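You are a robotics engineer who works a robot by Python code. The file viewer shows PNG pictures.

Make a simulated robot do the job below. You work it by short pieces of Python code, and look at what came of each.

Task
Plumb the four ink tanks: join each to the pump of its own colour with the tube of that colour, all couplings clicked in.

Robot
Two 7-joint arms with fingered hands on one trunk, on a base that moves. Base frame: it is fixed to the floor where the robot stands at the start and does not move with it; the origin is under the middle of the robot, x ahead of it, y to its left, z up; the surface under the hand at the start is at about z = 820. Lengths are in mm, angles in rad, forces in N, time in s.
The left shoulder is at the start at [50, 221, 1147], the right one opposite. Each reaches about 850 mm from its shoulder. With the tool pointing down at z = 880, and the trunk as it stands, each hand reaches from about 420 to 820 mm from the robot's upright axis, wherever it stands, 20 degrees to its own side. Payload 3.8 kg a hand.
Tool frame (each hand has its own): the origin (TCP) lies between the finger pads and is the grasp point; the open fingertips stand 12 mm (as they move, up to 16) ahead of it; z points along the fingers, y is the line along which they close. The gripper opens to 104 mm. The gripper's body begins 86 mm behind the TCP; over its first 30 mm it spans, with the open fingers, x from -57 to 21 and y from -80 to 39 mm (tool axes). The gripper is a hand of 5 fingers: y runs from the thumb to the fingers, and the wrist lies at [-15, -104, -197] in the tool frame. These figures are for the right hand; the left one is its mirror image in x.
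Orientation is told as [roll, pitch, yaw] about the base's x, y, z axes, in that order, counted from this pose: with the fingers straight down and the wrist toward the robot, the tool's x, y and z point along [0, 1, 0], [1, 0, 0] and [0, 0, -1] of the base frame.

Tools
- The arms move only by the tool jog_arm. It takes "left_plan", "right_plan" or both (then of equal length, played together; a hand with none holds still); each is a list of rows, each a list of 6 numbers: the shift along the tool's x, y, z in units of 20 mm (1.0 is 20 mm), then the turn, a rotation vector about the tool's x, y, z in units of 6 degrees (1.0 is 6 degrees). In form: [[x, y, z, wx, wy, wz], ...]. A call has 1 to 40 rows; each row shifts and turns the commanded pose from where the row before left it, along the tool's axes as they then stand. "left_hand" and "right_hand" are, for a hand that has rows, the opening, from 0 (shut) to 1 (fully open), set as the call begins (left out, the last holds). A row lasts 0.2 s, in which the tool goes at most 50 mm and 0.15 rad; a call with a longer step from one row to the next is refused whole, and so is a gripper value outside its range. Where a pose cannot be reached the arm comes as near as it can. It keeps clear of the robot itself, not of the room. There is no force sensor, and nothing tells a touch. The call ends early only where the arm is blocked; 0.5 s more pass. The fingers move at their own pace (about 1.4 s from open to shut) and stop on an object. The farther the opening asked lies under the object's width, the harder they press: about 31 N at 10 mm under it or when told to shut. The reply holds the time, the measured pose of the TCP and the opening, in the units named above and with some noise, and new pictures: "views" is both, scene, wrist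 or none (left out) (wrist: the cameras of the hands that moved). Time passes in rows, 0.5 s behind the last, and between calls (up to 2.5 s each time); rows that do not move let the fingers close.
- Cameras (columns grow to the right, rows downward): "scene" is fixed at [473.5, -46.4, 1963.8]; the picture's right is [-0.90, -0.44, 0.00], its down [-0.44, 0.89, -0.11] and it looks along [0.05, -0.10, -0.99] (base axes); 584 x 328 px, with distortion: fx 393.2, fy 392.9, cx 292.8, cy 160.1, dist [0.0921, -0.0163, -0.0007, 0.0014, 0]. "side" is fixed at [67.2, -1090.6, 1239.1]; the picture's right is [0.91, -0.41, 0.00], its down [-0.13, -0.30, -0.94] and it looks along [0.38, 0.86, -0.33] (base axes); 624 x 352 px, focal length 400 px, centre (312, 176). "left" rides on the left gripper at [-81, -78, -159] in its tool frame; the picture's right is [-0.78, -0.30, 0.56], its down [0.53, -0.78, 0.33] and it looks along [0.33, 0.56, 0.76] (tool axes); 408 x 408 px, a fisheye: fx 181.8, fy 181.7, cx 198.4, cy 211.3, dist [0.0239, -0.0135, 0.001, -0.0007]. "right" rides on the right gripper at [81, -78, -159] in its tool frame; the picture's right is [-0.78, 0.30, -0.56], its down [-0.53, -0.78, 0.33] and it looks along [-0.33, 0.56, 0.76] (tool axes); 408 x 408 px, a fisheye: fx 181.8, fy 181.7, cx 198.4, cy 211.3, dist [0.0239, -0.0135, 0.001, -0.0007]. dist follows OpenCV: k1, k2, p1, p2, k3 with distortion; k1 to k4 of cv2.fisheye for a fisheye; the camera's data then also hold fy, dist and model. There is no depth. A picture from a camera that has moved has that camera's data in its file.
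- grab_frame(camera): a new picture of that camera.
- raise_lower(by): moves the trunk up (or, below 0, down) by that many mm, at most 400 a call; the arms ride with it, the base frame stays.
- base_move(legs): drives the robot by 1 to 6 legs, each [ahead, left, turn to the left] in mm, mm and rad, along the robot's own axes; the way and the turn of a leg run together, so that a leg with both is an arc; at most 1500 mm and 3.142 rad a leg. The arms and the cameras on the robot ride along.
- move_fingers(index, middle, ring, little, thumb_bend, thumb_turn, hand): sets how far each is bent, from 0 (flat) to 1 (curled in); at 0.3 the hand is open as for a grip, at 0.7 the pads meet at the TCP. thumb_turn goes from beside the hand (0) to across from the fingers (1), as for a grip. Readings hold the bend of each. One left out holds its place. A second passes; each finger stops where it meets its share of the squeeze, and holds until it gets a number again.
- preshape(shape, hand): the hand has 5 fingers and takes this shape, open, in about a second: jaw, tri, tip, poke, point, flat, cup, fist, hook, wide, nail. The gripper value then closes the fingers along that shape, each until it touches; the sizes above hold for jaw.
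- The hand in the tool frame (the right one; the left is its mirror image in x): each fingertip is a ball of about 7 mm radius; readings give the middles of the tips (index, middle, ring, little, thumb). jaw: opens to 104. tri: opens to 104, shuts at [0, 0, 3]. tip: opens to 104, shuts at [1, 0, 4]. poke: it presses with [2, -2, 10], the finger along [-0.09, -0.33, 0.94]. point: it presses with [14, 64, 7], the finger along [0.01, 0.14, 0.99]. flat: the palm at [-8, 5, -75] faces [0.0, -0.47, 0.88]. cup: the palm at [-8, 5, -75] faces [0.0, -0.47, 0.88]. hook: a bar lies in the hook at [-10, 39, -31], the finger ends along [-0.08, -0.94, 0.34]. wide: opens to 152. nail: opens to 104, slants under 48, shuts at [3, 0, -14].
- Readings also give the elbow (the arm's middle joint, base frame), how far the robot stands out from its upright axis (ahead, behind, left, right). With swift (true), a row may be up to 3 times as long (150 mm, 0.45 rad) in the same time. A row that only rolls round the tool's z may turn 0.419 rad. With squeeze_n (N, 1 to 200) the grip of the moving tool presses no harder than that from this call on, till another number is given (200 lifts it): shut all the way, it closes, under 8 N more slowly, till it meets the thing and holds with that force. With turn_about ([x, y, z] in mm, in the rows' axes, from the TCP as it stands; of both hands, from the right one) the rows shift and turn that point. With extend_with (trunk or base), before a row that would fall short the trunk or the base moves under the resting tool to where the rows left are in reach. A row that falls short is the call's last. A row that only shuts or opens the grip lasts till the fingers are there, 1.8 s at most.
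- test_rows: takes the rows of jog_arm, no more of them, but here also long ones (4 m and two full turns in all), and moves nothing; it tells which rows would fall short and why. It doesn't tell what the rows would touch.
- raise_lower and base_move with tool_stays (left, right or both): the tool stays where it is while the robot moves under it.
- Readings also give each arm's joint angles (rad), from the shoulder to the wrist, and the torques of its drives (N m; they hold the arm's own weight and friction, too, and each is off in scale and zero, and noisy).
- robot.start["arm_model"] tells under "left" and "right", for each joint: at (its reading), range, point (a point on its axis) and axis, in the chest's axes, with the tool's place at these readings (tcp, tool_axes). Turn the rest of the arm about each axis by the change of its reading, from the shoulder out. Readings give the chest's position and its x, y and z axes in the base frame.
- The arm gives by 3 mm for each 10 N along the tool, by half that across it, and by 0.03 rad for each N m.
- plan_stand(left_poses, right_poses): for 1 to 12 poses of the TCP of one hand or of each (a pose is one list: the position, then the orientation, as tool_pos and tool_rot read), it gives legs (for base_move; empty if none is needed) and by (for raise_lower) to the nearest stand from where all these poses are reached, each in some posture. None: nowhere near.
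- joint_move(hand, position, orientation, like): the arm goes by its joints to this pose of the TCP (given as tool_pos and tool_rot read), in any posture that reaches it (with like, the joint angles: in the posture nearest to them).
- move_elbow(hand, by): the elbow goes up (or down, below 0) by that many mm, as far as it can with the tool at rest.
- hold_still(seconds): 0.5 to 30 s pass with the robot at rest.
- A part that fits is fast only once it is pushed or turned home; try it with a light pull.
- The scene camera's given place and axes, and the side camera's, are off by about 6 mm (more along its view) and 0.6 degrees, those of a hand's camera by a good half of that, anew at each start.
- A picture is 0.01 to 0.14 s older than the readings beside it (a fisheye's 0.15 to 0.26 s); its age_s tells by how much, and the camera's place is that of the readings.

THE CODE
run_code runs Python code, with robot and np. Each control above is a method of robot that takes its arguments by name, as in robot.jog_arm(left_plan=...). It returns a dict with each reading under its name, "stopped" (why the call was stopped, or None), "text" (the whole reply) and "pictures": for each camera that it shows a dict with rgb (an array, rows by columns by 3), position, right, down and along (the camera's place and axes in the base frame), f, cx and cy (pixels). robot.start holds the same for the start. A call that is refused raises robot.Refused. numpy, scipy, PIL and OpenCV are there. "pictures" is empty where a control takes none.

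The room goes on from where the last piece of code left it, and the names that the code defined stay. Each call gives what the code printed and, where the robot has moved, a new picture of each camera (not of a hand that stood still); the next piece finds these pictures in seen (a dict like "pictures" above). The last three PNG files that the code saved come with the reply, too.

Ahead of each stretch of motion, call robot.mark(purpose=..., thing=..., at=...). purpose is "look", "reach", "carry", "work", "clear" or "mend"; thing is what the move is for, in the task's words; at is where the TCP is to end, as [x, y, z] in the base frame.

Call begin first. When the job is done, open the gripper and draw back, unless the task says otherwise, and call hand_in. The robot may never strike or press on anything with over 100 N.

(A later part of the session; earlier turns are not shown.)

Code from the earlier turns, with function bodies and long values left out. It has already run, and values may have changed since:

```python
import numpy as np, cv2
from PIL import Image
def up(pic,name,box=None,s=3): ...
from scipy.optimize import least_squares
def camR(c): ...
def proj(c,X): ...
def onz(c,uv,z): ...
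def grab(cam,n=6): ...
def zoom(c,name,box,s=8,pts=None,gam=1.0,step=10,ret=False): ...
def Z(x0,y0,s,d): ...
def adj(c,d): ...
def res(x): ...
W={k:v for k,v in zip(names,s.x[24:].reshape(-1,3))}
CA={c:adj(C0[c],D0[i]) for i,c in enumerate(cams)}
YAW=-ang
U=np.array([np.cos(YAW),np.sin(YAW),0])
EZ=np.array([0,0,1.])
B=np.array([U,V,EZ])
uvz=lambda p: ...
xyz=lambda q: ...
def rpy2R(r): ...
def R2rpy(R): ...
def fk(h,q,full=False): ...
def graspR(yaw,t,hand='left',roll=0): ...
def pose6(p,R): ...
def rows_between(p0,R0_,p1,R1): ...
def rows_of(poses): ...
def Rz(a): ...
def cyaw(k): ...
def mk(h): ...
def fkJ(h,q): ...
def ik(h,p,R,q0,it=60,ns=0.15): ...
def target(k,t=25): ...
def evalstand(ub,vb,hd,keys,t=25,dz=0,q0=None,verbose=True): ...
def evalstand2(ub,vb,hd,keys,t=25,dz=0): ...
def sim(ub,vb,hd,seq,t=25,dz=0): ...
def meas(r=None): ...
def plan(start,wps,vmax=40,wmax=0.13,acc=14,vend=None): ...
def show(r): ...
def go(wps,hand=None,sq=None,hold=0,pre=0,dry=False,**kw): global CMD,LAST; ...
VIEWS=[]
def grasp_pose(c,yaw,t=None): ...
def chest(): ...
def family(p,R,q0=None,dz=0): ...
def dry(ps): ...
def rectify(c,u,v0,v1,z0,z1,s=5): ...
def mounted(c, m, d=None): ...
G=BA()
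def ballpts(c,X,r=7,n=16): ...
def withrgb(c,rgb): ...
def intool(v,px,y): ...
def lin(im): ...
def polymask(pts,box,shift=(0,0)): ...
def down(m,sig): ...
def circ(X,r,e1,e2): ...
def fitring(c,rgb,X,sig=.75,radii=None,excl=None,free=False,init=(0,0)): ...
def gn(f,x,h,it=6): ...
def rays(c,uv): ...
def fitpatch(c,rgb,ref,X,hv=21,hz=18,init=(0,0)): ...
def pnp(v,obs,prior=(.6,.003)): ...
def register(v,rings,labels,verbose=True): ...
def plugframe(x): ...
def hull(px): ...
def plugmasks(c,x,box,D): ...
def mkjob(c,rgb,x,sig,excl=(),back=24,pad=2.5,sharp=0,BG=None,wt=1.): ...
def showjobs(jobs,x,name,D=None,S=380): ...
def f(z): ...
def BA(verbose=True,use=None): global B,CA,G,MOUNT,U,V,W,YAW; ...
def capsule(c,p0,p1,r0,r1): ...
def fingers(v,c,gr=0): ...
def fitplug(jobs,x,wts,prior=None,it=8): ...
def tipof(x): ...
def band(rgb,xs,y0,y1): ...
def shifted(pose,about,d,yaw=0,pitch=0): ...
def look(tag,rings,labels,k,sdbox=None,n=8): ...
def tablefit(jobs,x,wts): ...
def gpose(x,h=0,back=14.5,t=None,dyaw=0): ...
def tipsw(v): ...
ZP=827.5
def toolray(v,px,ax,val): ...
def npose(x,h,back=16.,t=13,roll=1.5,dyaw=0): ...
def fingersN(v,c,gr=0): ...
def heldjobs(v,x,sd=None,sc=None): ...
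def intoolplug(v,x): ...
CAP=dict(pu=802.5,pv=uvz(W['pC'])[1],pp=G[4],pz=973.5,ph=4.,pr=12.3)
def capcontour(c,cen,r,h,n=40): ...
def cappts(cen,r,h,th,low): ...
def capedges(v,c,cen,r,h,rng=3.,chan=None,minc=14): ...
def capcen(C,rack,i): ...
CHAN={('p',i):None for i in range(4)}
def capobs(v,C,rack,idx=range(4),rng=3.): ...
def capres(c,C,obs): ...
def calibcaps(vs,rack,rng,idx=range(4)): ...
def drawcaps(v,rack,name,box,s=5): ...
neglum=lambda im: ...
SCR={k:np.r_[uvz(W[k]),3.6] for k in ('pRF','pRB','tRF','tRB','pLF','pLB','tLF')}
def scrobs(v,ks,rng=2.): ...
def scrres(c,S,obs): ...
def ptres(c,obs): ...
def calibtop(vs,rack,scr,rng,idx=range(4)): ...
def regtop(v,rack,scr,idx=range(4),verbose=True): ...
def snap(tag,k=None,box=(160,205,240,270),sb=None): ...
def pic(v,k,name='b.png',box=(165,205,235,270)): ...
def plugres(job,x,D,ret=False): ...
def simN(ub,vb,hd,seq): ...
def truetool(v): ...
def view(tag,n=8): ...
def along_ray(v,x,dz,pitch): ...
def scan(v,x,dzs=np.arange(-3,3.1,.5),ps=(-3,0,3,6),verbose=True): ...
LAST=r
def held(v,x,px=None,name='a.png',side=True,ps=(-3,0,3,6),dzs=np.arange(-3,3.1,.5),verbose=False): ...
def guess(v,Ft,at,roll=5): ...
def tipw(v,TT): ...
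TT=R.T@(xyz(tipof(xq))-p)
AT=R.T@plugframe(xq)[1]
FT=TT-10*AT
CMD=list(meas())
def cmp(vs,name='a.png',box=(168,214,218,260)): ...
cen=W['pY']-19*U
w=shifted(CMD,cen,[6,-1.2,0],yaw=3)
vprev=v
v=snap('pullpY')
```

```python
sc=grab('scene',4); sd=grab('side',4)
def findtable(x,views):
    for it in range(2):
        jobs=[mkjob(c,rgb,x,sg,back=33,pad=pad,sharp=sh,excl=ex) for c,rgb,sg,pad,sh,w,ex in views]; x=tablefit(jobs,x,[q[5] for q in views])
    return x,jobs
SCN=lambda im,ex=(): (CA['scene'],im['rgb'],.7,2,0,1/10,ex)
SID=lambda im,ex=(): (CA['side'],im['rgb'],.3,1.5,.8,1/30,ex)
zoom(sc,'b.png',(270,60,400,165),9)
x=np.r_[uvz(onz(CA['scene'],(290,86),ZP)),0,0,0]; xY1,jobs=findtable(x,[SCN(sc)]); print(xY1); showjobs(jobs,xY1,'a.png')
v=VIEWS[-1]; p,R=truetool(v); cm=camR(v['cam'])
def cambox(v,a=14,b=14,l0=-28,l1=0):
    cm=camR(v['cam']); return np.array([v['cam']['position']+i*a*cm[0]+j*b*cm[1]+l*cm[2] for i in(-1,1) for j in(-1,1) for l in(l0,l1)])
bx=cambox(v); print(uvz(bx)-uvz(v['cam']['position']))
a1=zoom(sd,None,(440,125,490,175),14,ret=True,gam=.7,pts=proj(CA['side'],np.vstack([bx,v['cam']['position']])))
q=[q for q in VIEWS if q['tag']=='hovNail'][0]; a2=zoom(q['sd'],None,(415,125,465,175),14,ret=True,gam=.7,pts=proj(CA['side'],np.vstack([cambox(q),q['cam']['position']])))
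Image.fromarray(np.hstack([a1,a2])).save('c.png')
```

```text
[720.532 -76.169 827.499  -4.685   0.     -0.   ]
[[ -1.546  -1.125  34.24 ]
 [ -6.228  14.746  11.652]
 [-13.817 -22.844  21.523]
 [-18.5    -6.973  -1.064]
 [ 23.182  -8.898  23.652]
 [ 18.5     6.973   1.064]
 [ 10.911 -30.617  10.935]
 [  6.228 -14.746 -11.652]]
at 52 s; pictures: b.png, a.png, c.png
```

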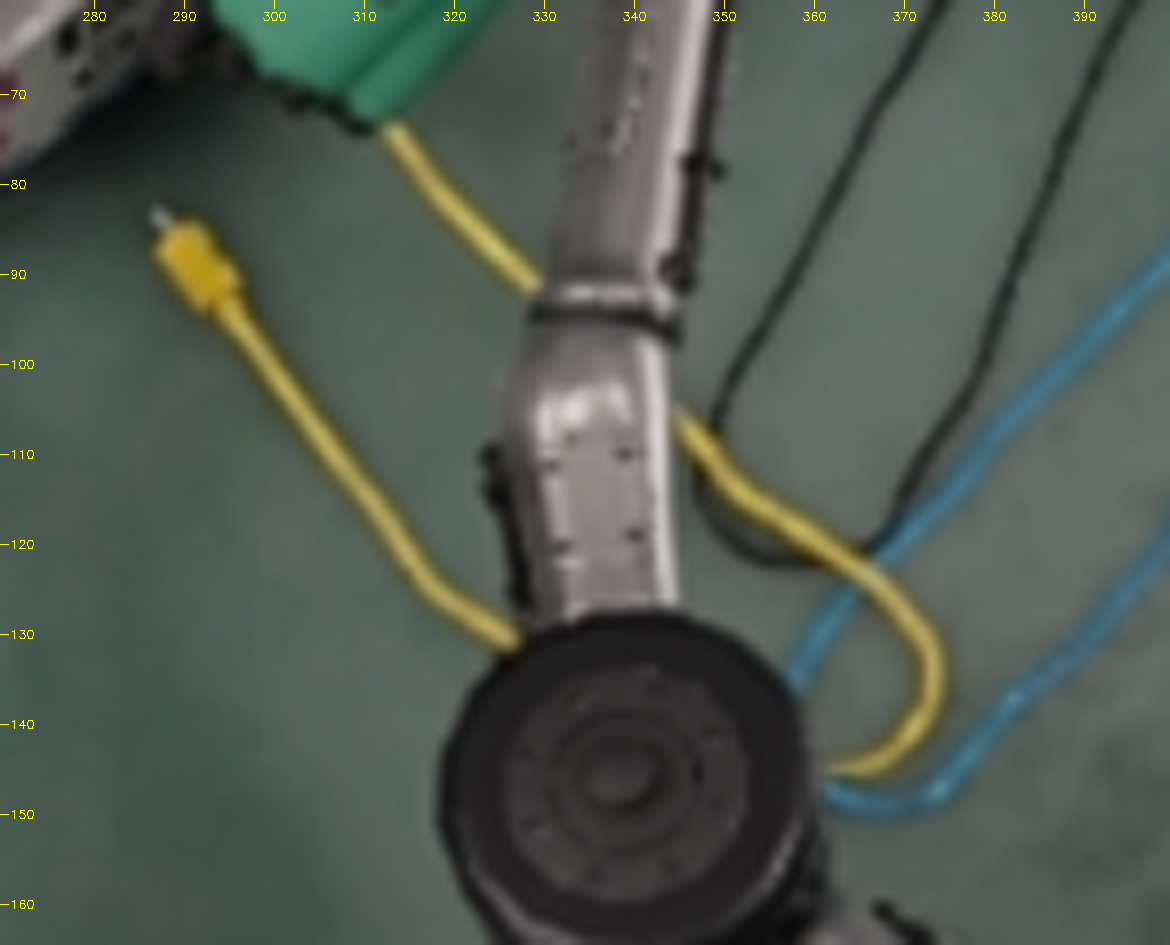

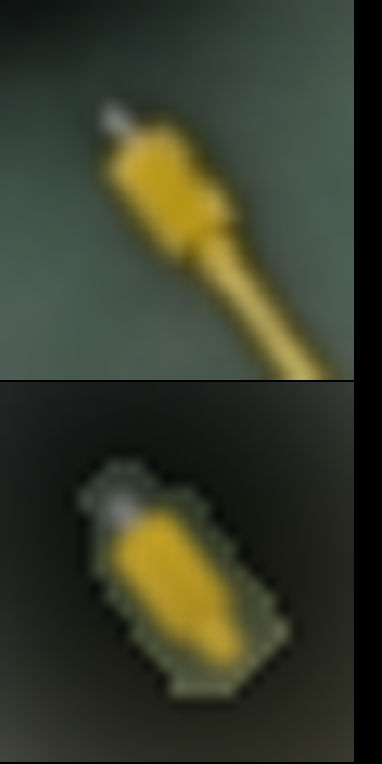

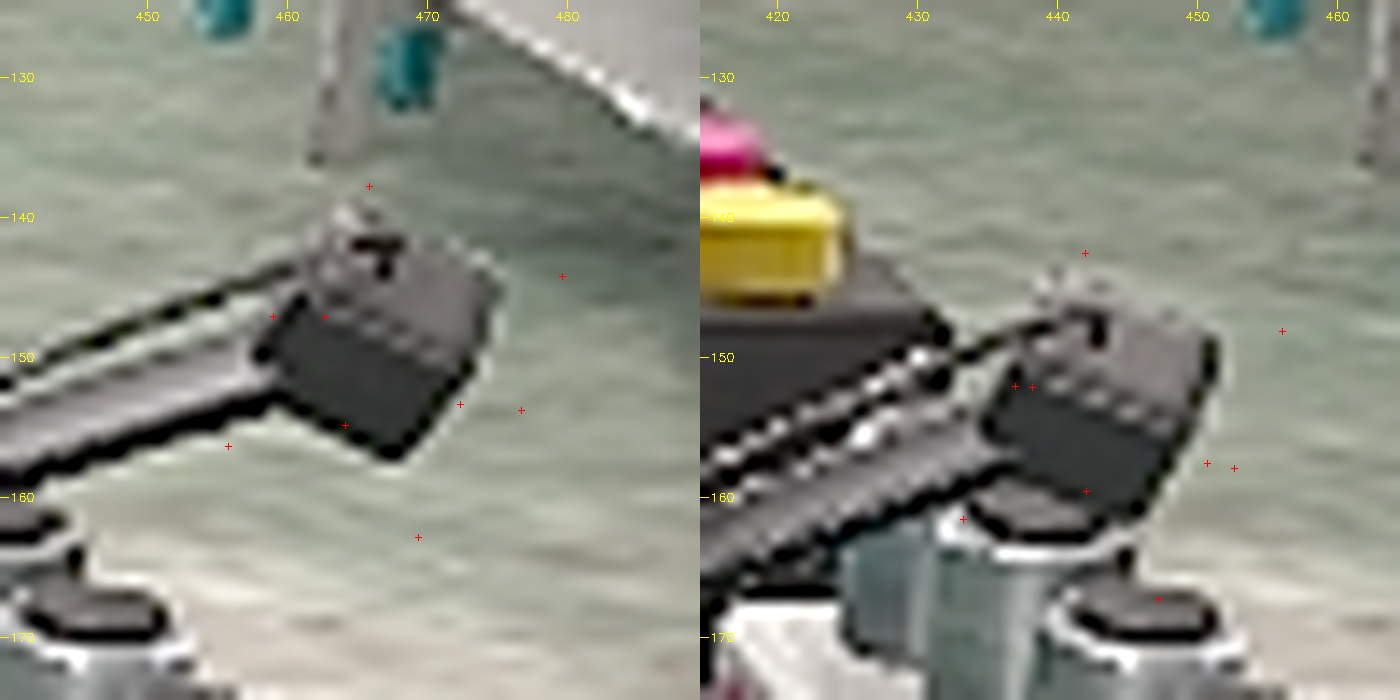

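```python
x=xY1+[2,0,0,0,0,0]; xY1,jobs=findtable(x,[SCN(sc)]); xY1,jobs=findtable(xY1,[SCN(sc)]); print(xY1)
g=npose(xY1,1.7,back=16.5)
p0,R0c=CMD
robot.mark(purpose='clear',thing='yellow coupling in the yellow pump',at=[float(q) for q in p0+xyz([-12,0,22])])
wps=[(p0+xyz([-4,0,10]),R0c),(p0+xyz([-22,22,26]),npose(xY1,0)[1]),npose(xY1,32,back=16.5),npose(xY1,12,back=16.5),g]
ps=plan(CMD,wps,vmax=20,acc=8,vend=(5,6)); print(len(ps),np.array([uvz(q[0]) for q in ps]).round(0).tolist())
def run(ps,marks={},pre=0,hold=0,**a):
    global LAST,CMD
    rows=[[0.]*6]*pre+rows_of(ps)+[[0.]*6]*hold; assert len(rows)<=40
    t=robot.test_rows(left_plan=rows)['text'].split('\n')[0]
    if not t.startswith('every'): raise RuntimeError(t)
    r=robot.jog_arm(left_plan=rows,**a); LAST=r; CMD=[ps[-1][0].copy(),ps[-1][1].copy()]
    if r['stopped']: print(r['text'])
    show(r); return r
r=go([(p0+xyz([-4,0,10]),R0c),(p0+xyz([-14,4,24]),R0c)],hand=0.27,pre=2,vmax=14,acc=9)
robot.mark(purpose='reach',thing='other coupling of the yellow tube',at=[float(q) for q in g[0]])
r=go([npose(xY1+[8,-8,0,0,0,0],52,back=16.5),npose(xY1,16,back=16.5),g],vmax=22,acc=9,vend=(5,6))
v=snap('downY1'); regtop(v,'p',['pRF','pRB']); print(tipsw(v))
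def tablehand(v,x,name='a.png'):
    for it in range(3): j=heldjobs(v,x)[0]; x=fitplug([j],x,[1/15],prior=[20,20,.01,20,.01,.01],it=5)
    showjobs([j],x,name,S=500); print('plug',x.round(1),'in tool',[q.round(2) for q in intoolplug(v,x)]); return x
xt=tablehand(v,xY1); pic(v,'pY')
```

```text
[720.476 -75.851 827.498  -4.041   0.001  -0.   ]
12 [[752.0, -140.0, 859.0], [750.0, -140.0, 863.0], [745.0, -139.0, 873.0], [736.0, -128.0, 882.0], [726.0, -113.0, 884.0], [718.0, -98.0, 877.0], [711.0, -85.0, 867.0], [706.0, -75.0, 852.0], [705.0, -74.0, 835.0], [705.0, -74.0, 824.0], [705.0, -74.0, 818.0], [705.0, -74.0, 815.0]]
t 54.4 stop None | uvz [ 737.2 -137.3  880.9] meas-cmd [-0.6 -1.1 -2.1] [-0.29 -0.   -0.02] gap 28.0 idx [-1.7, 22.4, -14.1] thb [-3.0, -22.2, -15.0]
   q [1.454, 0.585, -1.389, 1.25, 0.782, -1.96, 2.496] tq [15.97, 0.65, 5.25, -0.96, -0.46, -0.5, 0.24] elbow [ 464.    3. 1087.] chest [-28.4, -264.4, 1153.0]
t 56.7 stop None | uvz [705.9 -73.1 814.8] meas-cmd [0.8 0.5 0.1] [-0.19 -0.16  0.03] gap 28.0 idx [-1.7, 22.4, -14.1] thb [-3.0, -22.2, -15.0]
   q [1.326, 0.824, -1.457, 1.497, 0.754, -1.805, 2.543] tq [13.07, 1.65, 5.37, -0.84, -0.5, -0.32, 0.29] elbow [ 438.   73. 1066.] chest [-28.5, -264.0, 1153.4]
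(array([705.8, -51.5, 829. ]), array([703.8, -96.1, 829. ])) [0.71, 0.93, 0.95, 0.96, 0.5, 1.0]
downY1 caps 29 0.29 screws 0 None dv [ 0.04  0.   -0.04] [-0.02  0.   -0.  ] at tool [-0.01 -0.55 -0.57]
(array([705.9, -51.5, 828.9]), array([703.8, -96.1, 829. ]))
plug [722.9 -76.3 827.5  -3.8  -0.    0. ] in tool [array([-19.75,  -1.13,  -9.05]), array([-0.97,  0.  ,  0.23])]
at 57 s; pictures: scene, left, side, a.png, b.png
```

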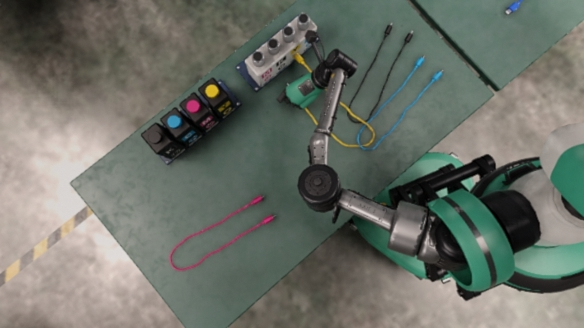

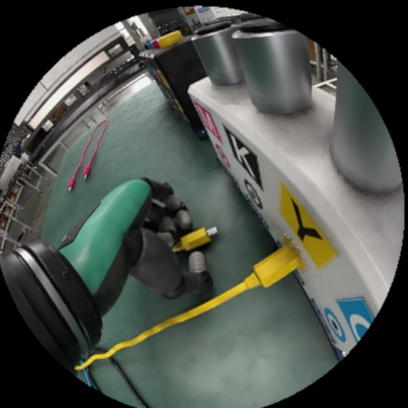

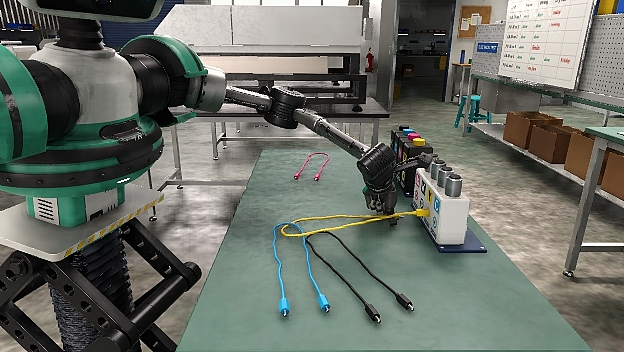

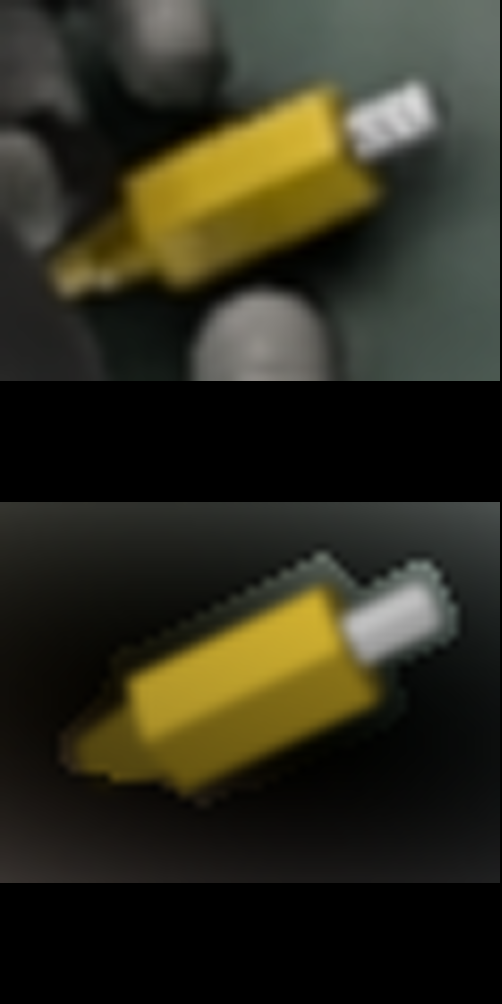

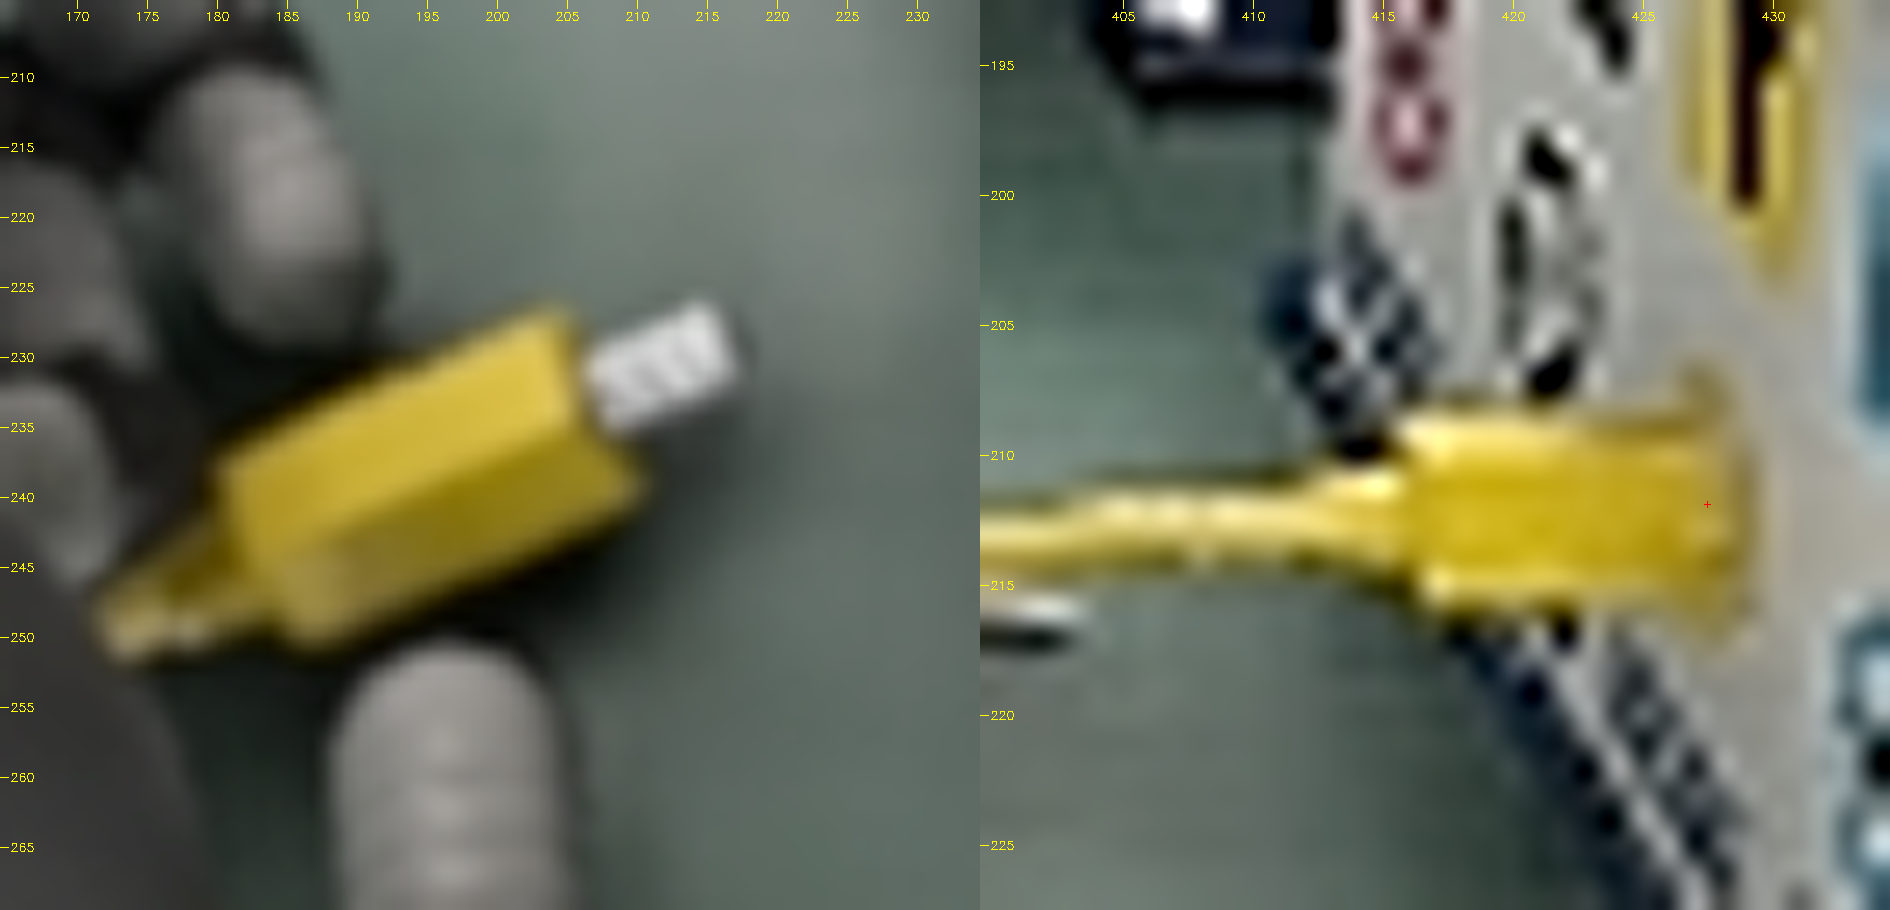

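```python
TT0=TT.copy(); AT0=AT.copy(); FT0=FT.copy()
def inspose(k,off,TT_=None,t=13,roll=1.5,yaw=0):
    R=graspR(YAW+np.radians(yaw),t,roll=roll); return W[k]+xyz(off)-R@(TT0 if TT_ is None else TT_),R
r=go([],hand=0.0,sq=5,hold=1)
v=snap('gripY1')
robot.mark(purpose='carry',thing='yellow tube coupling to the yellow tank',at=[float(q) for q in inspose('tY',[10,0,0])[0]])
def carry(wps,lift=14,vmax=28,acc=7):
    up_=[(CMD[0]+z*EZ,CMD[1]) for z in (3,8)]
    ps=[tuple(CMD)]+up_[:1]+plan(up_[1],[(CMD[0]+(lift+8)*EZ,CMD[1])]+wps,vmax=vmax,acc=acc)
    ps=[q for i,q in enumerate(ps) if i not in (3,)] if False else ps
    return run(ps,hold=1)
def carry(wps,vmax=28,acc=6,wmax=.11):
    return run(plan(CMD,[(CMD[0]+16*EZ,CMD[1])]+wps,vmax=vmax,acc=acc,wmax=wmax),hold=1)
r=carry([inspose('tY',[-66,-110,4]),inspose('tY',[-60,0,0])])
v=snap('offtY'); pic(v,'tY'); up(v,'c.png',s=3)
```

```text
t 58.0 stop None | uvz [706.1 -74.8 814.3] meas-cmd [ 1.  -1.3 -0.4] [-0.19 -0.05  0.03] gap 11.4 idx [-3.1, 10.9, -13.3] thb [-2.6, -14.8, -15.6]
   q [1.326, 0.824, -1.456, 1.497, 0.754, -1.806, 2.543] tq [13.68, 1.41, 5.43, -0.73, -0.71, -0.55, 0.25] elbow [ 437.   72. 1066.] chest [-28.3, -264.1, 1153.3]
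(array([707. , -64.3, 827.2]), array([704.2, -89.9, 828.7])) [0.74, 0.94, 0.96, 0.97, 0.5, 1.0]
t 61.0 stop None | uvz [683.2 113.  855.6] meas-cmd [-0.3 -1.4 -2.4] [-0.07 -0.18 -0.23] gap 8.1 idx [-2.6, 10.2, -13.2] thb [-3.3, -13.6, -15.2]
   q [1.318, 1.325, -1.403, 1.696, 0.803, -1.656, 2.356] tq [9.04, 4.08, 6.54, -0.91, -0.62, -0.35, 0.23] elbow [ 357.  180. 1112.] chest [-28.1, -264.5, 1151.2]
(array([682.8, 122.9, 870. ]), array([682.9,  99. , 871.5])) [0.74, 1.0, 1.0, 1.0, 0.5, 1.0]
at 62 s; pictures: scene, left, side, b.png, c.png
```

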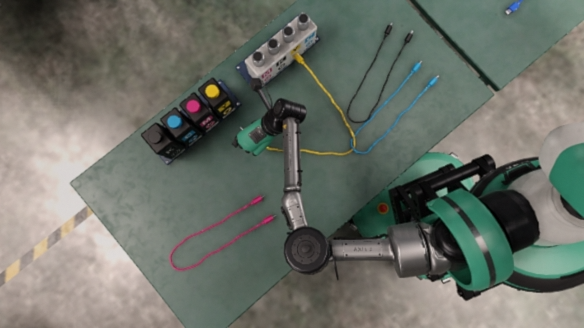

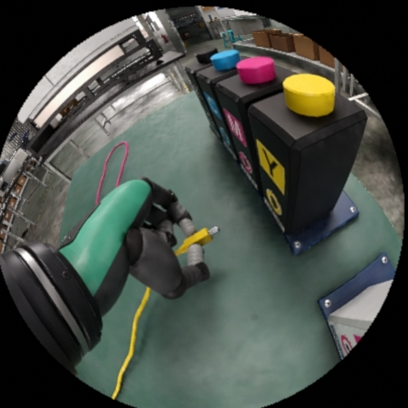

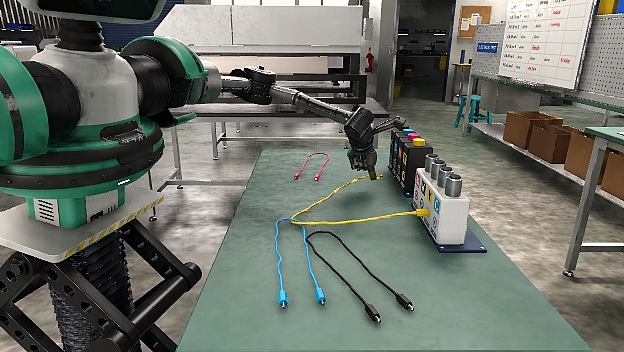

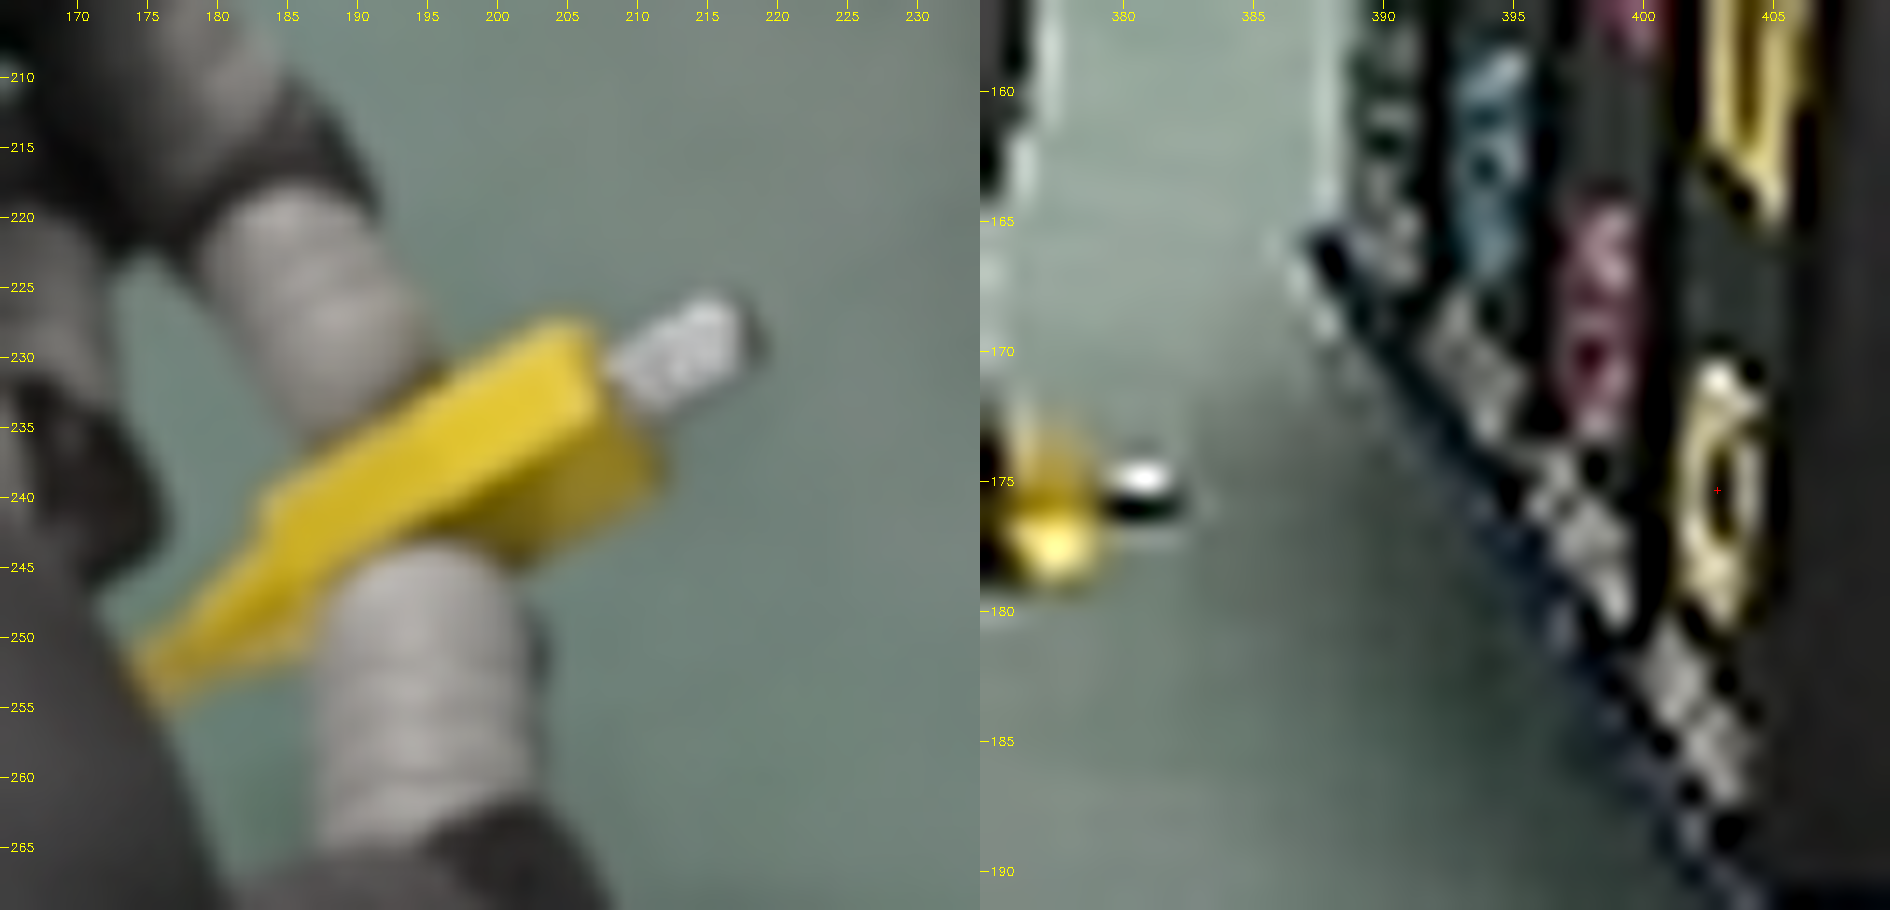

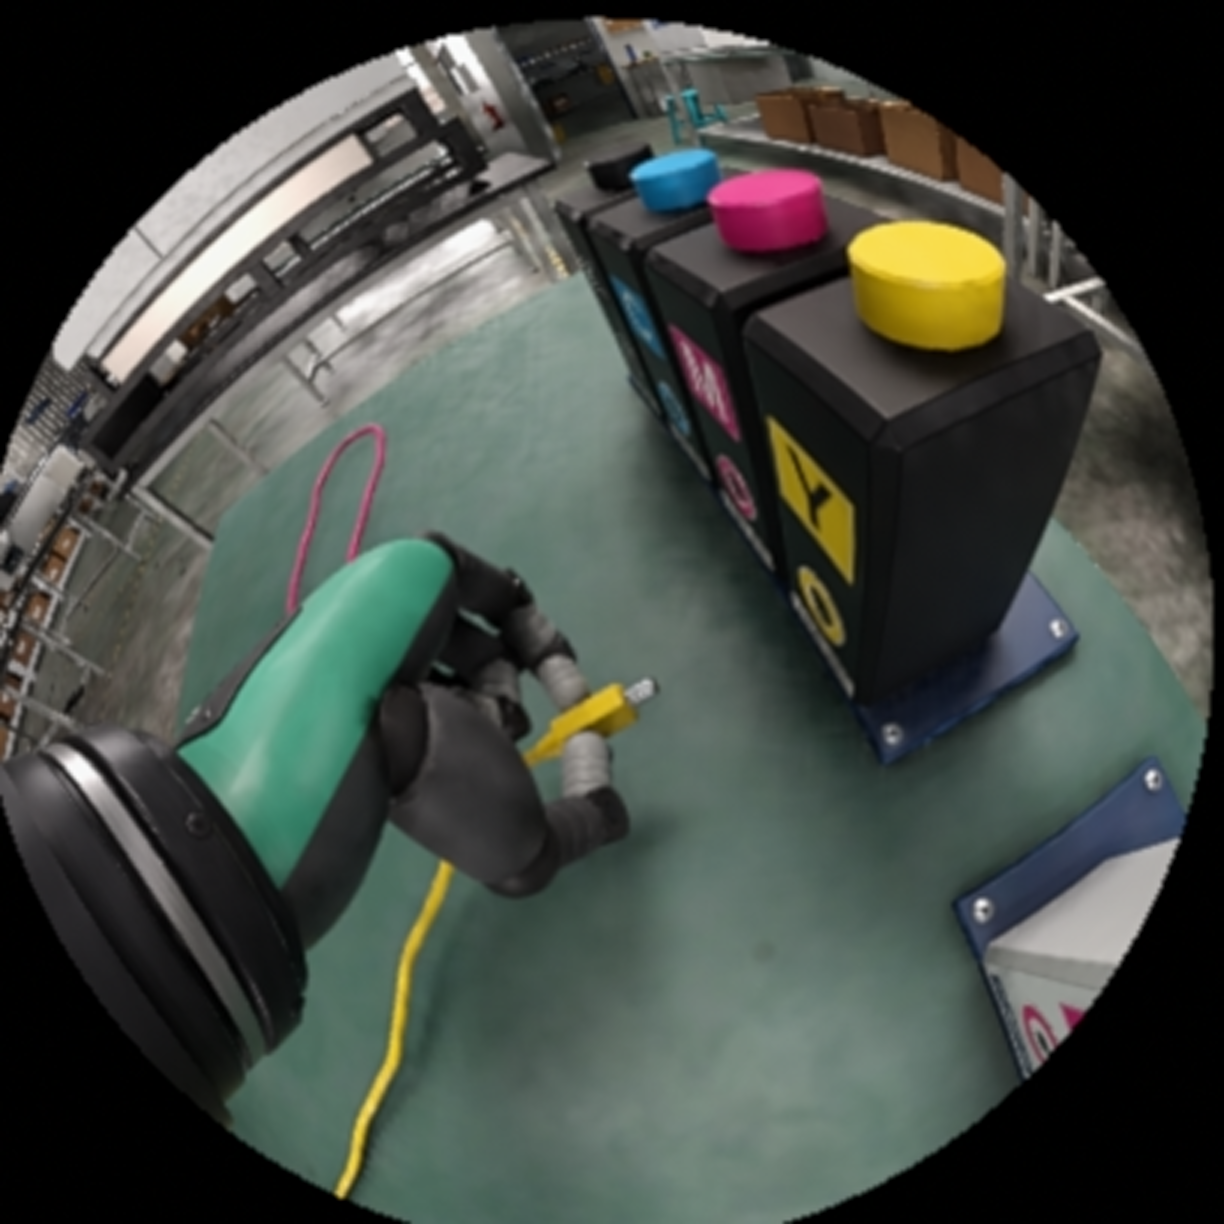

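```python
CAP.update(tu=805.5,tv=uvz(W['tY'])[1],tp=G[6],tz=977.,th=13.,tr=15.5)
CHAN.update({('t',0):lambda im:-((im[...,0]+im[...,1])/2-im[...,2]),('t',1):lambda im:-(im[...,0]-im[...,1]),('t',2):lambda im:-(im[...,2]-im[...,0]),('t',3):None})
v=VIEWS[-1]; vT=v
for k in ('tRF','tRB','pLF','pLB','tLF'): SCR[k][2]=828.1
v['obs']={}
for it in range(2):
    for k in ('tY','tM','tC'):
        o=fitring(v['cam'],v['rgb'],W[k],sig=.72); v['obs'][k]=np.r_[o[0],.12 if k!='tC' else .2]; 
    print({k:(o[:2]-proj(v['cam'],W[k])).round(2) for k,o in v['obs'].items()}); pnp(v,v['obs'],prior=(.5,.002))
v['scrk']=['tRF','tRB','pLF','pLB']
old=[q for q in VIEWS if q['tag'] in('hovY2','offpY','offpYb','nearpY')]
for q in old: q['scrk']=[]
for rng in (6,4,2.5,1.5): calibtop([v]+old[:3],'t',v['scrk'],rng,idx=range(3))
print(uvz(v['dv'][:3]),np.degrees(B@v['dv'][3:]),np.median(np.abs(capres(v['cam'],CAP,v['caps']))),[uvz(W[k]).round(2) for k in ('tY','tM','tC','tK')])
drawcaps(v,'t','a.png',(180,30,408,330))
Image.fromarray(rectify(v['cam'],G[1],70,330,820,965,5)).save('b.png')
```

```text
{'tY': array([1.84, 1.43]), 'tM': array([1.24, 0.31]), 'tC': array([ 0.81, -0.07])}
{'tY': array([0.02, 0.18]), 'tM': array([0., 0.]), 'tC': array([-0.04, -0.09])}
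{'tu': 804.39, 'tv': 110.11, 'tp': 62.63, 'tz': 976.7, 'th': 15.56, 'tr': 13.57} {'tRF': array([779.15,  73.68, 828.19,   3.51]), 'tRB': array([862.74,  74.  , 828.58,   3.09]), 'pLF': array([779.95,   2.41, 828.16,   3.71]), 'pLB': array([863.53,   2.77, 827.83,   3.32])}
{'tu': 804.15, 'tv': 110.5, 'tp': 61.39, 'tz': 976.31, 'th': 14.96, 'tr': 14.43} {'tRF': array([779.18,  73.63, 828.18,   3.53]), 'tRB': array([862.86,  73.88, 828.65,   3.32]), 'pLF': array([779.51,   1.9 , 828.12,   3.39]), 'pLB': array([863.56,   2.72, 827.87,   3.39])}
{'tu': 804.11, 'tv': 110.57, 'tp': 61.32, 'tz': 976.26, 'th': 14.84, 'tr': 14.56} {'tRF': array([779.18,  73.63, 828.18,   3.53]), 'tRB': array([862.89,  73.86, 828.66,   3.36]), 'pLF': array([779.56,   1.91, 828.13,   3.43]), 'pLB': array([863.56,   2.71, 827.87,   3.39])}
{'tu': 804.12, 'tv': 110.58, 'tp': 61.32, 'tz': 976.26, 'th': 14.83, 'tr': 14.57} {'tRF': array([779.18,  73.63, 828.18,   3.53]), 'tRB': array([862.91,  73.85, 828.67,   3.38]), 'pLF': array([779.56,   1.91, 828.13,   3.43]), 'pLB': array([863.57,   2.69, 827.88,   3.4 ])}
[-0.477  2.375 -0.319] [-0.068  0.04   0.053] 0.107051437343205 [array([770.69, 112.69, 868.5 ]), array([770.73, 174.32, 868.51]), array([770.69, 235.97, 868.5 ]), array([770.67, 297.61, 868.48])]
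at 62 s; pictures: a.png, b.png
```

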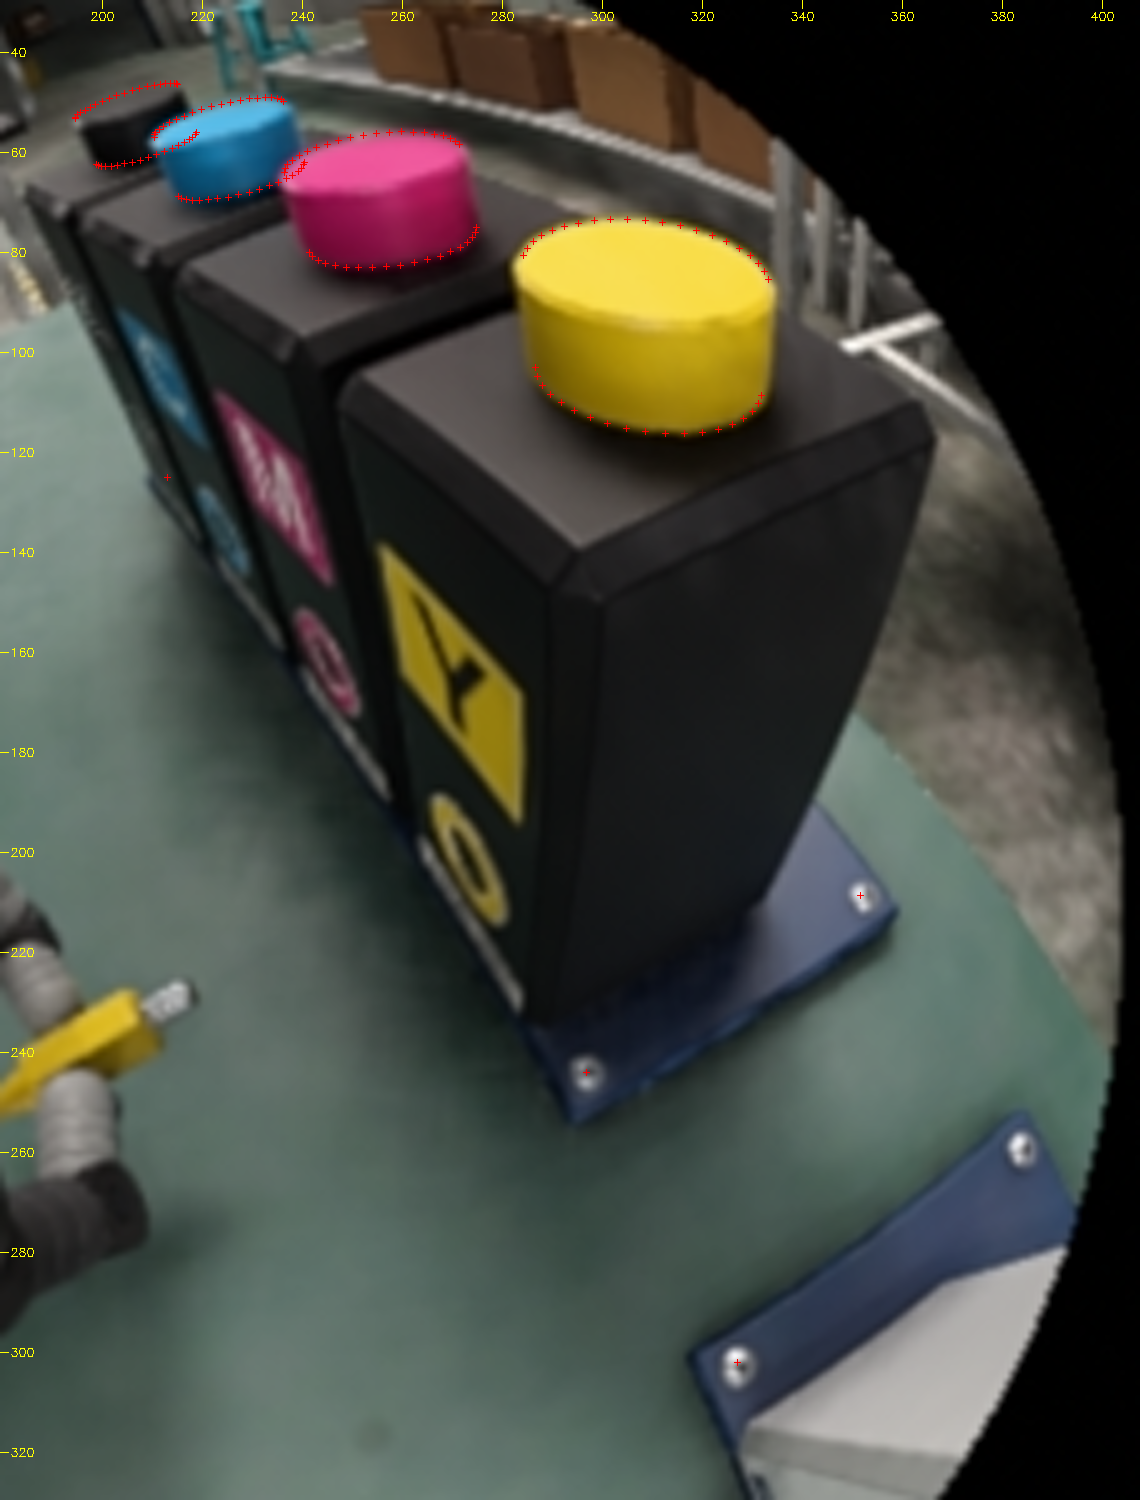

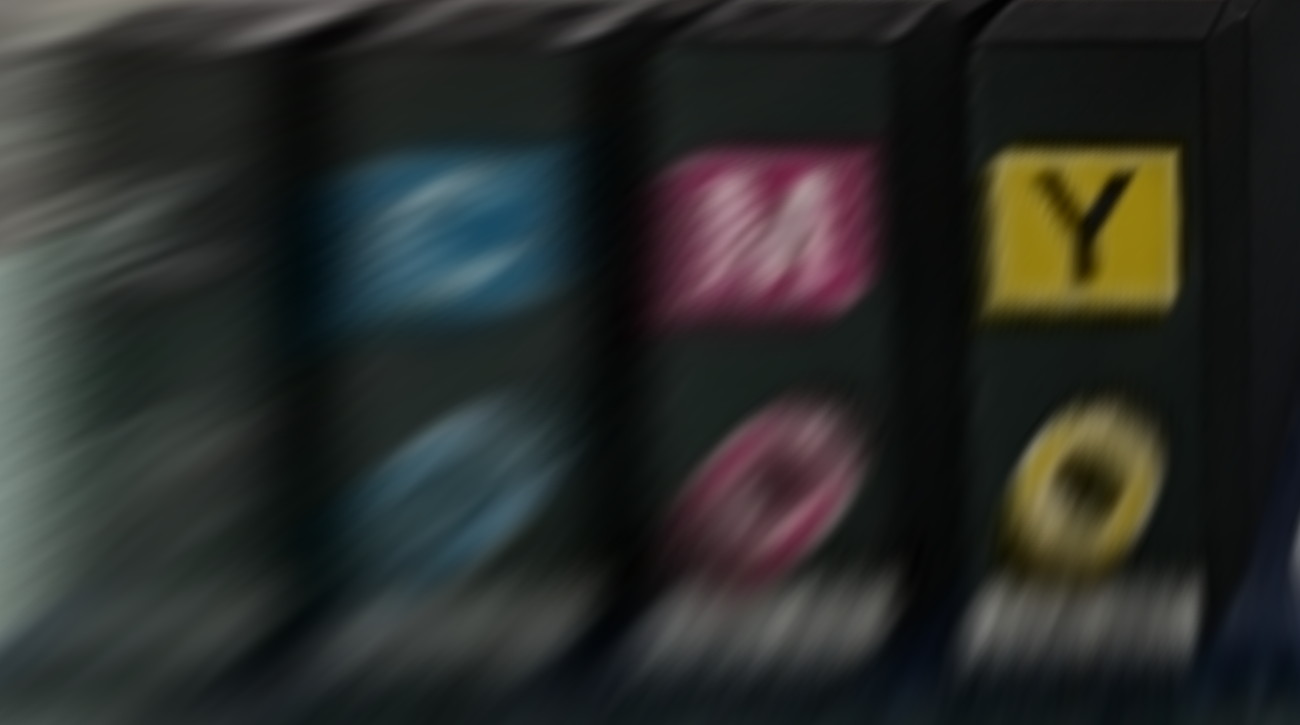

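```python
def calibtop(vs,rack,scr,rng,idx=range(4),tie=True):
    ks=[rack+q for q in 'uvpzhr']; ns=len(scr)
    for v in vs: v['caps']=capobs(v,CAP,rack,idx,rng); v['scr']=scrobs(v,v.get('scrk',scr),min(rng,2))
    S0=np.ravel([SCR[k] for k in scr]); C_0=np.array([CAP[k] for k in ks]); v0_=uvz(W['tY'])[1]; pt=(uvz(W['tK'])[1]-v0_)/3
    def f(x):
        C=dict(CAP); C.update(zip(ks,x[:6])); S=dict(SCR); S.update(zip(scr,x[6:6+4*ns].reshape(-1,4))); out=[(x[6:6+4*ns]-S0)/1,(x[:6]-C_0)/3]
        out.append([(S[k][2]-828.1)/.15 for k in scr]); out.append([(x[1]-v0_)/.05,(x[2]-pt)/.1])
        soft=lambda r: r/np.sqrt(1+(r/1.2)**2)
        for v,d in zip(vs,x[6+4*ns:].reshape(-1,6)):
            c=mounted(v,MOUNT,d); out+=[soft(capres(c,C,v['caps'])/.4)*.5,soft(scrres(c,S,v['scr'])/.4)*.7,ptres(c,v.get('obs',{}))*1.5,(d[:3]-OFF)/.7,d[3:]/.002]
        return np.concatenate(out)
    s=least_squares(f,np.r_[C_0,S0,np.ravel([v['dv'] for v in vs])],x_scale='jac',max_nfev=12)
    CAP.update(zip(ks,s.x[:6])); SCR.update(zip(scr,s.x[6:6+4*ns].reshape(-1,4)))
    for v,d in zip(vs,s.x[6+4*ns:].reshape(-1,6)): v['dv']=d; v['cam']=mounted(v,MOUNT,d)
    print({k:round(float(CAP[k]),2) for k in ks},{k:SCR[k].round(2) for k in scr})
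OFF=xyz([-.6,2.,-.3])
CAP.update(tu=806.2,tv=112.69,tz=974.9,tp=61.64,tr=14.8,th=15)
for rng in (3,1.5): calibtop([vT],'t',vT['scrk'],rng,idx=range(3))
print(uvz(vT['dv'][:3]),np.degrees(B@vT['dv'][3:]),np.median(np.abs(capres(vT['cam'],CAP,vT['caps']))),ptres(vT['cam'],vT['obs']).round(1))
x=guess(vT,FT0,AT0); x[3]+=4; x[1]+=1.5
xh=held(vT,x,verbose=True); print('tip-socket',tipof(xh)-uvz(W['tY']),'true-cmd',uvz(truetool(vT)[0]-CMD[0]))
```

```text
{'tu': 805.47, 'tv': 112.68, 'tp': 61.66, 'tz': 974.68, 'th': 14.63, 'tr': 15.1} {'tRF': array([779.21,  73.87, 828.1 ,   3.52]), 'tRB': array([863.13,  74.18, 828.12,   3.39]), 'pLF': array([779.57,   2.27, 828.1 ,   3.42]), 'pLB': array([863.32,   3.06, 828.09,   3.4 ])}
{'tu': 805.41, 'tv': 112.68, 'tp': 61.66, 'tz': 974.63, 'th': 14.6, 'tr': 15.14} {'tRF': array([779.21,  73.92, 828.1 ,   3.52]), 'tRB': array([863.13,  74.24, 828.1 ,   3.39]), 'pLF': array([779.58,   2.37, 828.1 ,   3.42]), 'pLB': array([863.27,   3.16, 828.1 ,   3.41])}
[-0.471  2.876 -0.885] [-0.096 -0.002  0.043] 0.10747686156696061 [ 0.  -0.3 -0.   0.2  0.1  0.3]
   z: [862.7 863.2 863.7 864.2 864.7 865.2 865.7 866.2 866.7 867.2 867.7 868.2 868.7]
  p -3 [1.77 1.83 1.9  2.01 2.11 2.04 1.69 1.26 1.08 1.02 1.08 1.25 1.68]
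  p 0 [1.78 1.86 1.99 2.13 2.14 1.89 1.44 1.18 1.07 1.   1.1  1.32 1.77]
  p 3 [1.89 1.98 2.09 2.19 2.08 1.78 1.39 1.21 1.08 1.09 1.19 1.56 1.9 ]
  p 6 [2.06 2.15 2.26 2.25 2.   1.65 1.42 1.29 1.22 1.23 1.43 1.71 1.93]
hand [700.7 114.8 865.7   6.2   0.9   0.5] hand+side [700.9 114.1 867.2   7.   -0.7   0.5] tip [710.86 115.3  867.05] in tool [-20.49  -1.15  -7.47] px [217.4 227.5] rms [12.8, 21.3]
tip-socket [-59.83    2.613  -1.443] true-cmd [-0.812  1.213 -2.693]
at 62 s; pictures: a.png
```

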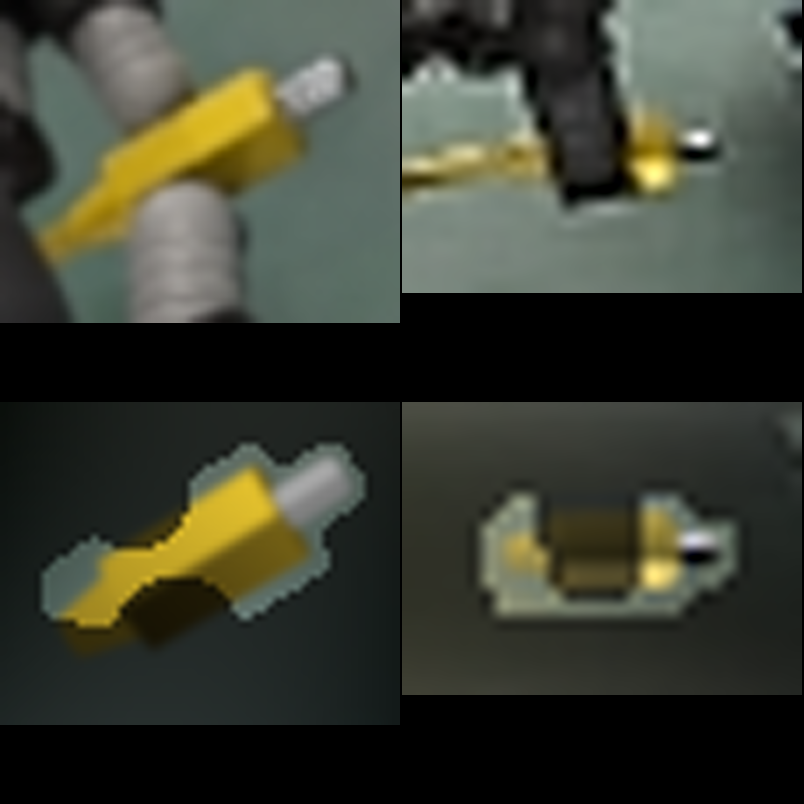

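```python
def regtop(v,rack,scr,idx=range(4),verbose=True):
    v.setdefault('dv',np.zeros(6)); v['dv'][:3]=OFF; v['cam']=mounted(v,MOUNT,v['dv']); soft=lambda r: r/np.sqrt(1+(r/1.2)**2)
    for rng,sc_ in ((5,2.),(3,1.),(2,.5),(1.5,.4)):
        v['caps']=capobs(v,CAP,rack,idx,rng); v['scr']=scrobs(v,scr,min(rng,2.5))
        def f(d):
            c=mounted(v,MOUNT,d); return np.concatenate([soft(capres(c,CAP,v['caps'])/sc_)*.5,soft(scrres(c,SCR,v['scr'])/sc_)*.7,ptres(c,v.get('obs',{}))*1.5,(d[:3]-OFF)/.7,d[3:]/.0015])
        v['dv']=least_squares(f,v['dv'],x_scale=[1,1,1,.003,.003,.003]).x; v['cam']=mounted(v,MOUNT,v['dv'])
    e=capres(v['cam'],CAP,v['caps']); e2=scrres(v['cam'],SCR,v['scr'])
    if verbose: print(v['tag'],'caps',len(e),np.median(np.abs(e)).round(2),'screws',len(e2),np.median(np.abs(e2)).round(2) if len(e2) else None,'dv',uvz(v['dv'][:3]).round(2),np.degrees(B@v['dv'][3:]).round(2),'true-cmd',uvz(truetool(v)[0]-v['cmd'][0]).round(2))
def setheld(v,x):
    global TT,AT,FT
    p,R=truetool(v); TT=R.T@(xyz(tipof(x))-p); AT=R.T@plugframe(x)[1]; FT=TT-10*AT; print('TT',TT.round(2),'AT',AT.round(3))
xq=along_ray(vT,xh,-0.6,0.3); setheld(vT,xq)
tip=xyz(tipof(xq)); e=uvz(W['tY'])-tipof(xq); print(xq,e)
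OFF=xyz([-.5,2.6,-.7])
r=go([shifted(CMD,tip,[e[0]-32,e[1],e[2]],yaw=-5),shifted(CMD,tip,[e[0]-14,e[1],e[2]],yaw=-5)],vmax=14,wmax=.05,acc=5,hold=1)
v=snap('neartY'); regtop(v,'t',['tRF','tRB','pLF','pLB'],idx=range(3)); pic(v,'tY'); drawcaps(v,'t','c.png',(150,20,408,340),4)
xh=held(v,guess(v,FT,AT,roll=1),verbose=True); print('tip-socket',tipof(xh)-uvz(W['tY']),'by old TT',tipw(v,TT)-uvz(W['tY']))
```

```text
TT [-29.92   0.31  -4.66] AT [-0.968  0.116  0.224]
[700.827 114.386 866.578   6.502   0.3     0.541] [59.924 -2.832  1.868]
t 66.1 stop None | uvz [729.9 114.6 858. ] meas-cmd [ 0.5  0.7 -1.8] [ 0.05 -0.01  0.02] gap 8.8 idx [-4.0, 9.3, -14.1] thb [-3.3, -13.6, -15.2]
   q [1.337, 1.225, -1.382, 1.515, 0.77, -1.578, 2.203] tq [11.11, 3.69, 6.17, -1.15, -0.76, -0.21, 0.14] elbow [ 375.  167. 1106.] chest [-28.1, -264.4, 1151.2]
(array([730.8, 123.3, 872.5]), array([727.8, 100.5, 872.8])) [0.74, 1.0, 1.0, 1.0, 0.5, 1.0]
neartY caps 99 0.17 screws 97 0.16 dv [-0.7   1.56  0.08] [-0.07  0.01  0.  ] true-cmd [-0.91  1.91 -2.22]
   z: [865.9 866.4 866.9 867.4 867.9 868.4 868.9 869.4 869.9 870.4 870.9 871.4 871.9]
  p -3 [2.12 1.73 1.38 1.15 1.06 1.1  1.23 1.73 2.18 2.4  2.46 2.44 2.43]
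  p 0 [2.2  1.83 1.44 1.18 1.04 1.   1.09 1.42 1.89 2.24 2.45 2.5  2.48]
  p 3 [2.15 1.8  1.52 1.27 1.12 1.08 1.13 1.34 1.62 1.93 2.22 2.37 2.43]
  p 6 [2.09 1.78 1.55 1.28 1.16 1.16 1.22 1.34 1.56 1.8  2.04 2.2  2.3 ]
hand [746.7 112.4 868.9   0.5   0.1   1.4] hand+side [746.6 112.7 868.2   0.5   0.1   1.4] tip [756.58 112.82 868.24] in tool [-20.19  -1.24  -6.27] px [217.9 228.2] rms [11.1, 22.8]
tip-socket [-14.102   0.134  -0.262] by old TT [-14.163   0.717   0.382]
at 67 s; pictures: scene, left, side, b.png, c.png, a.png
```

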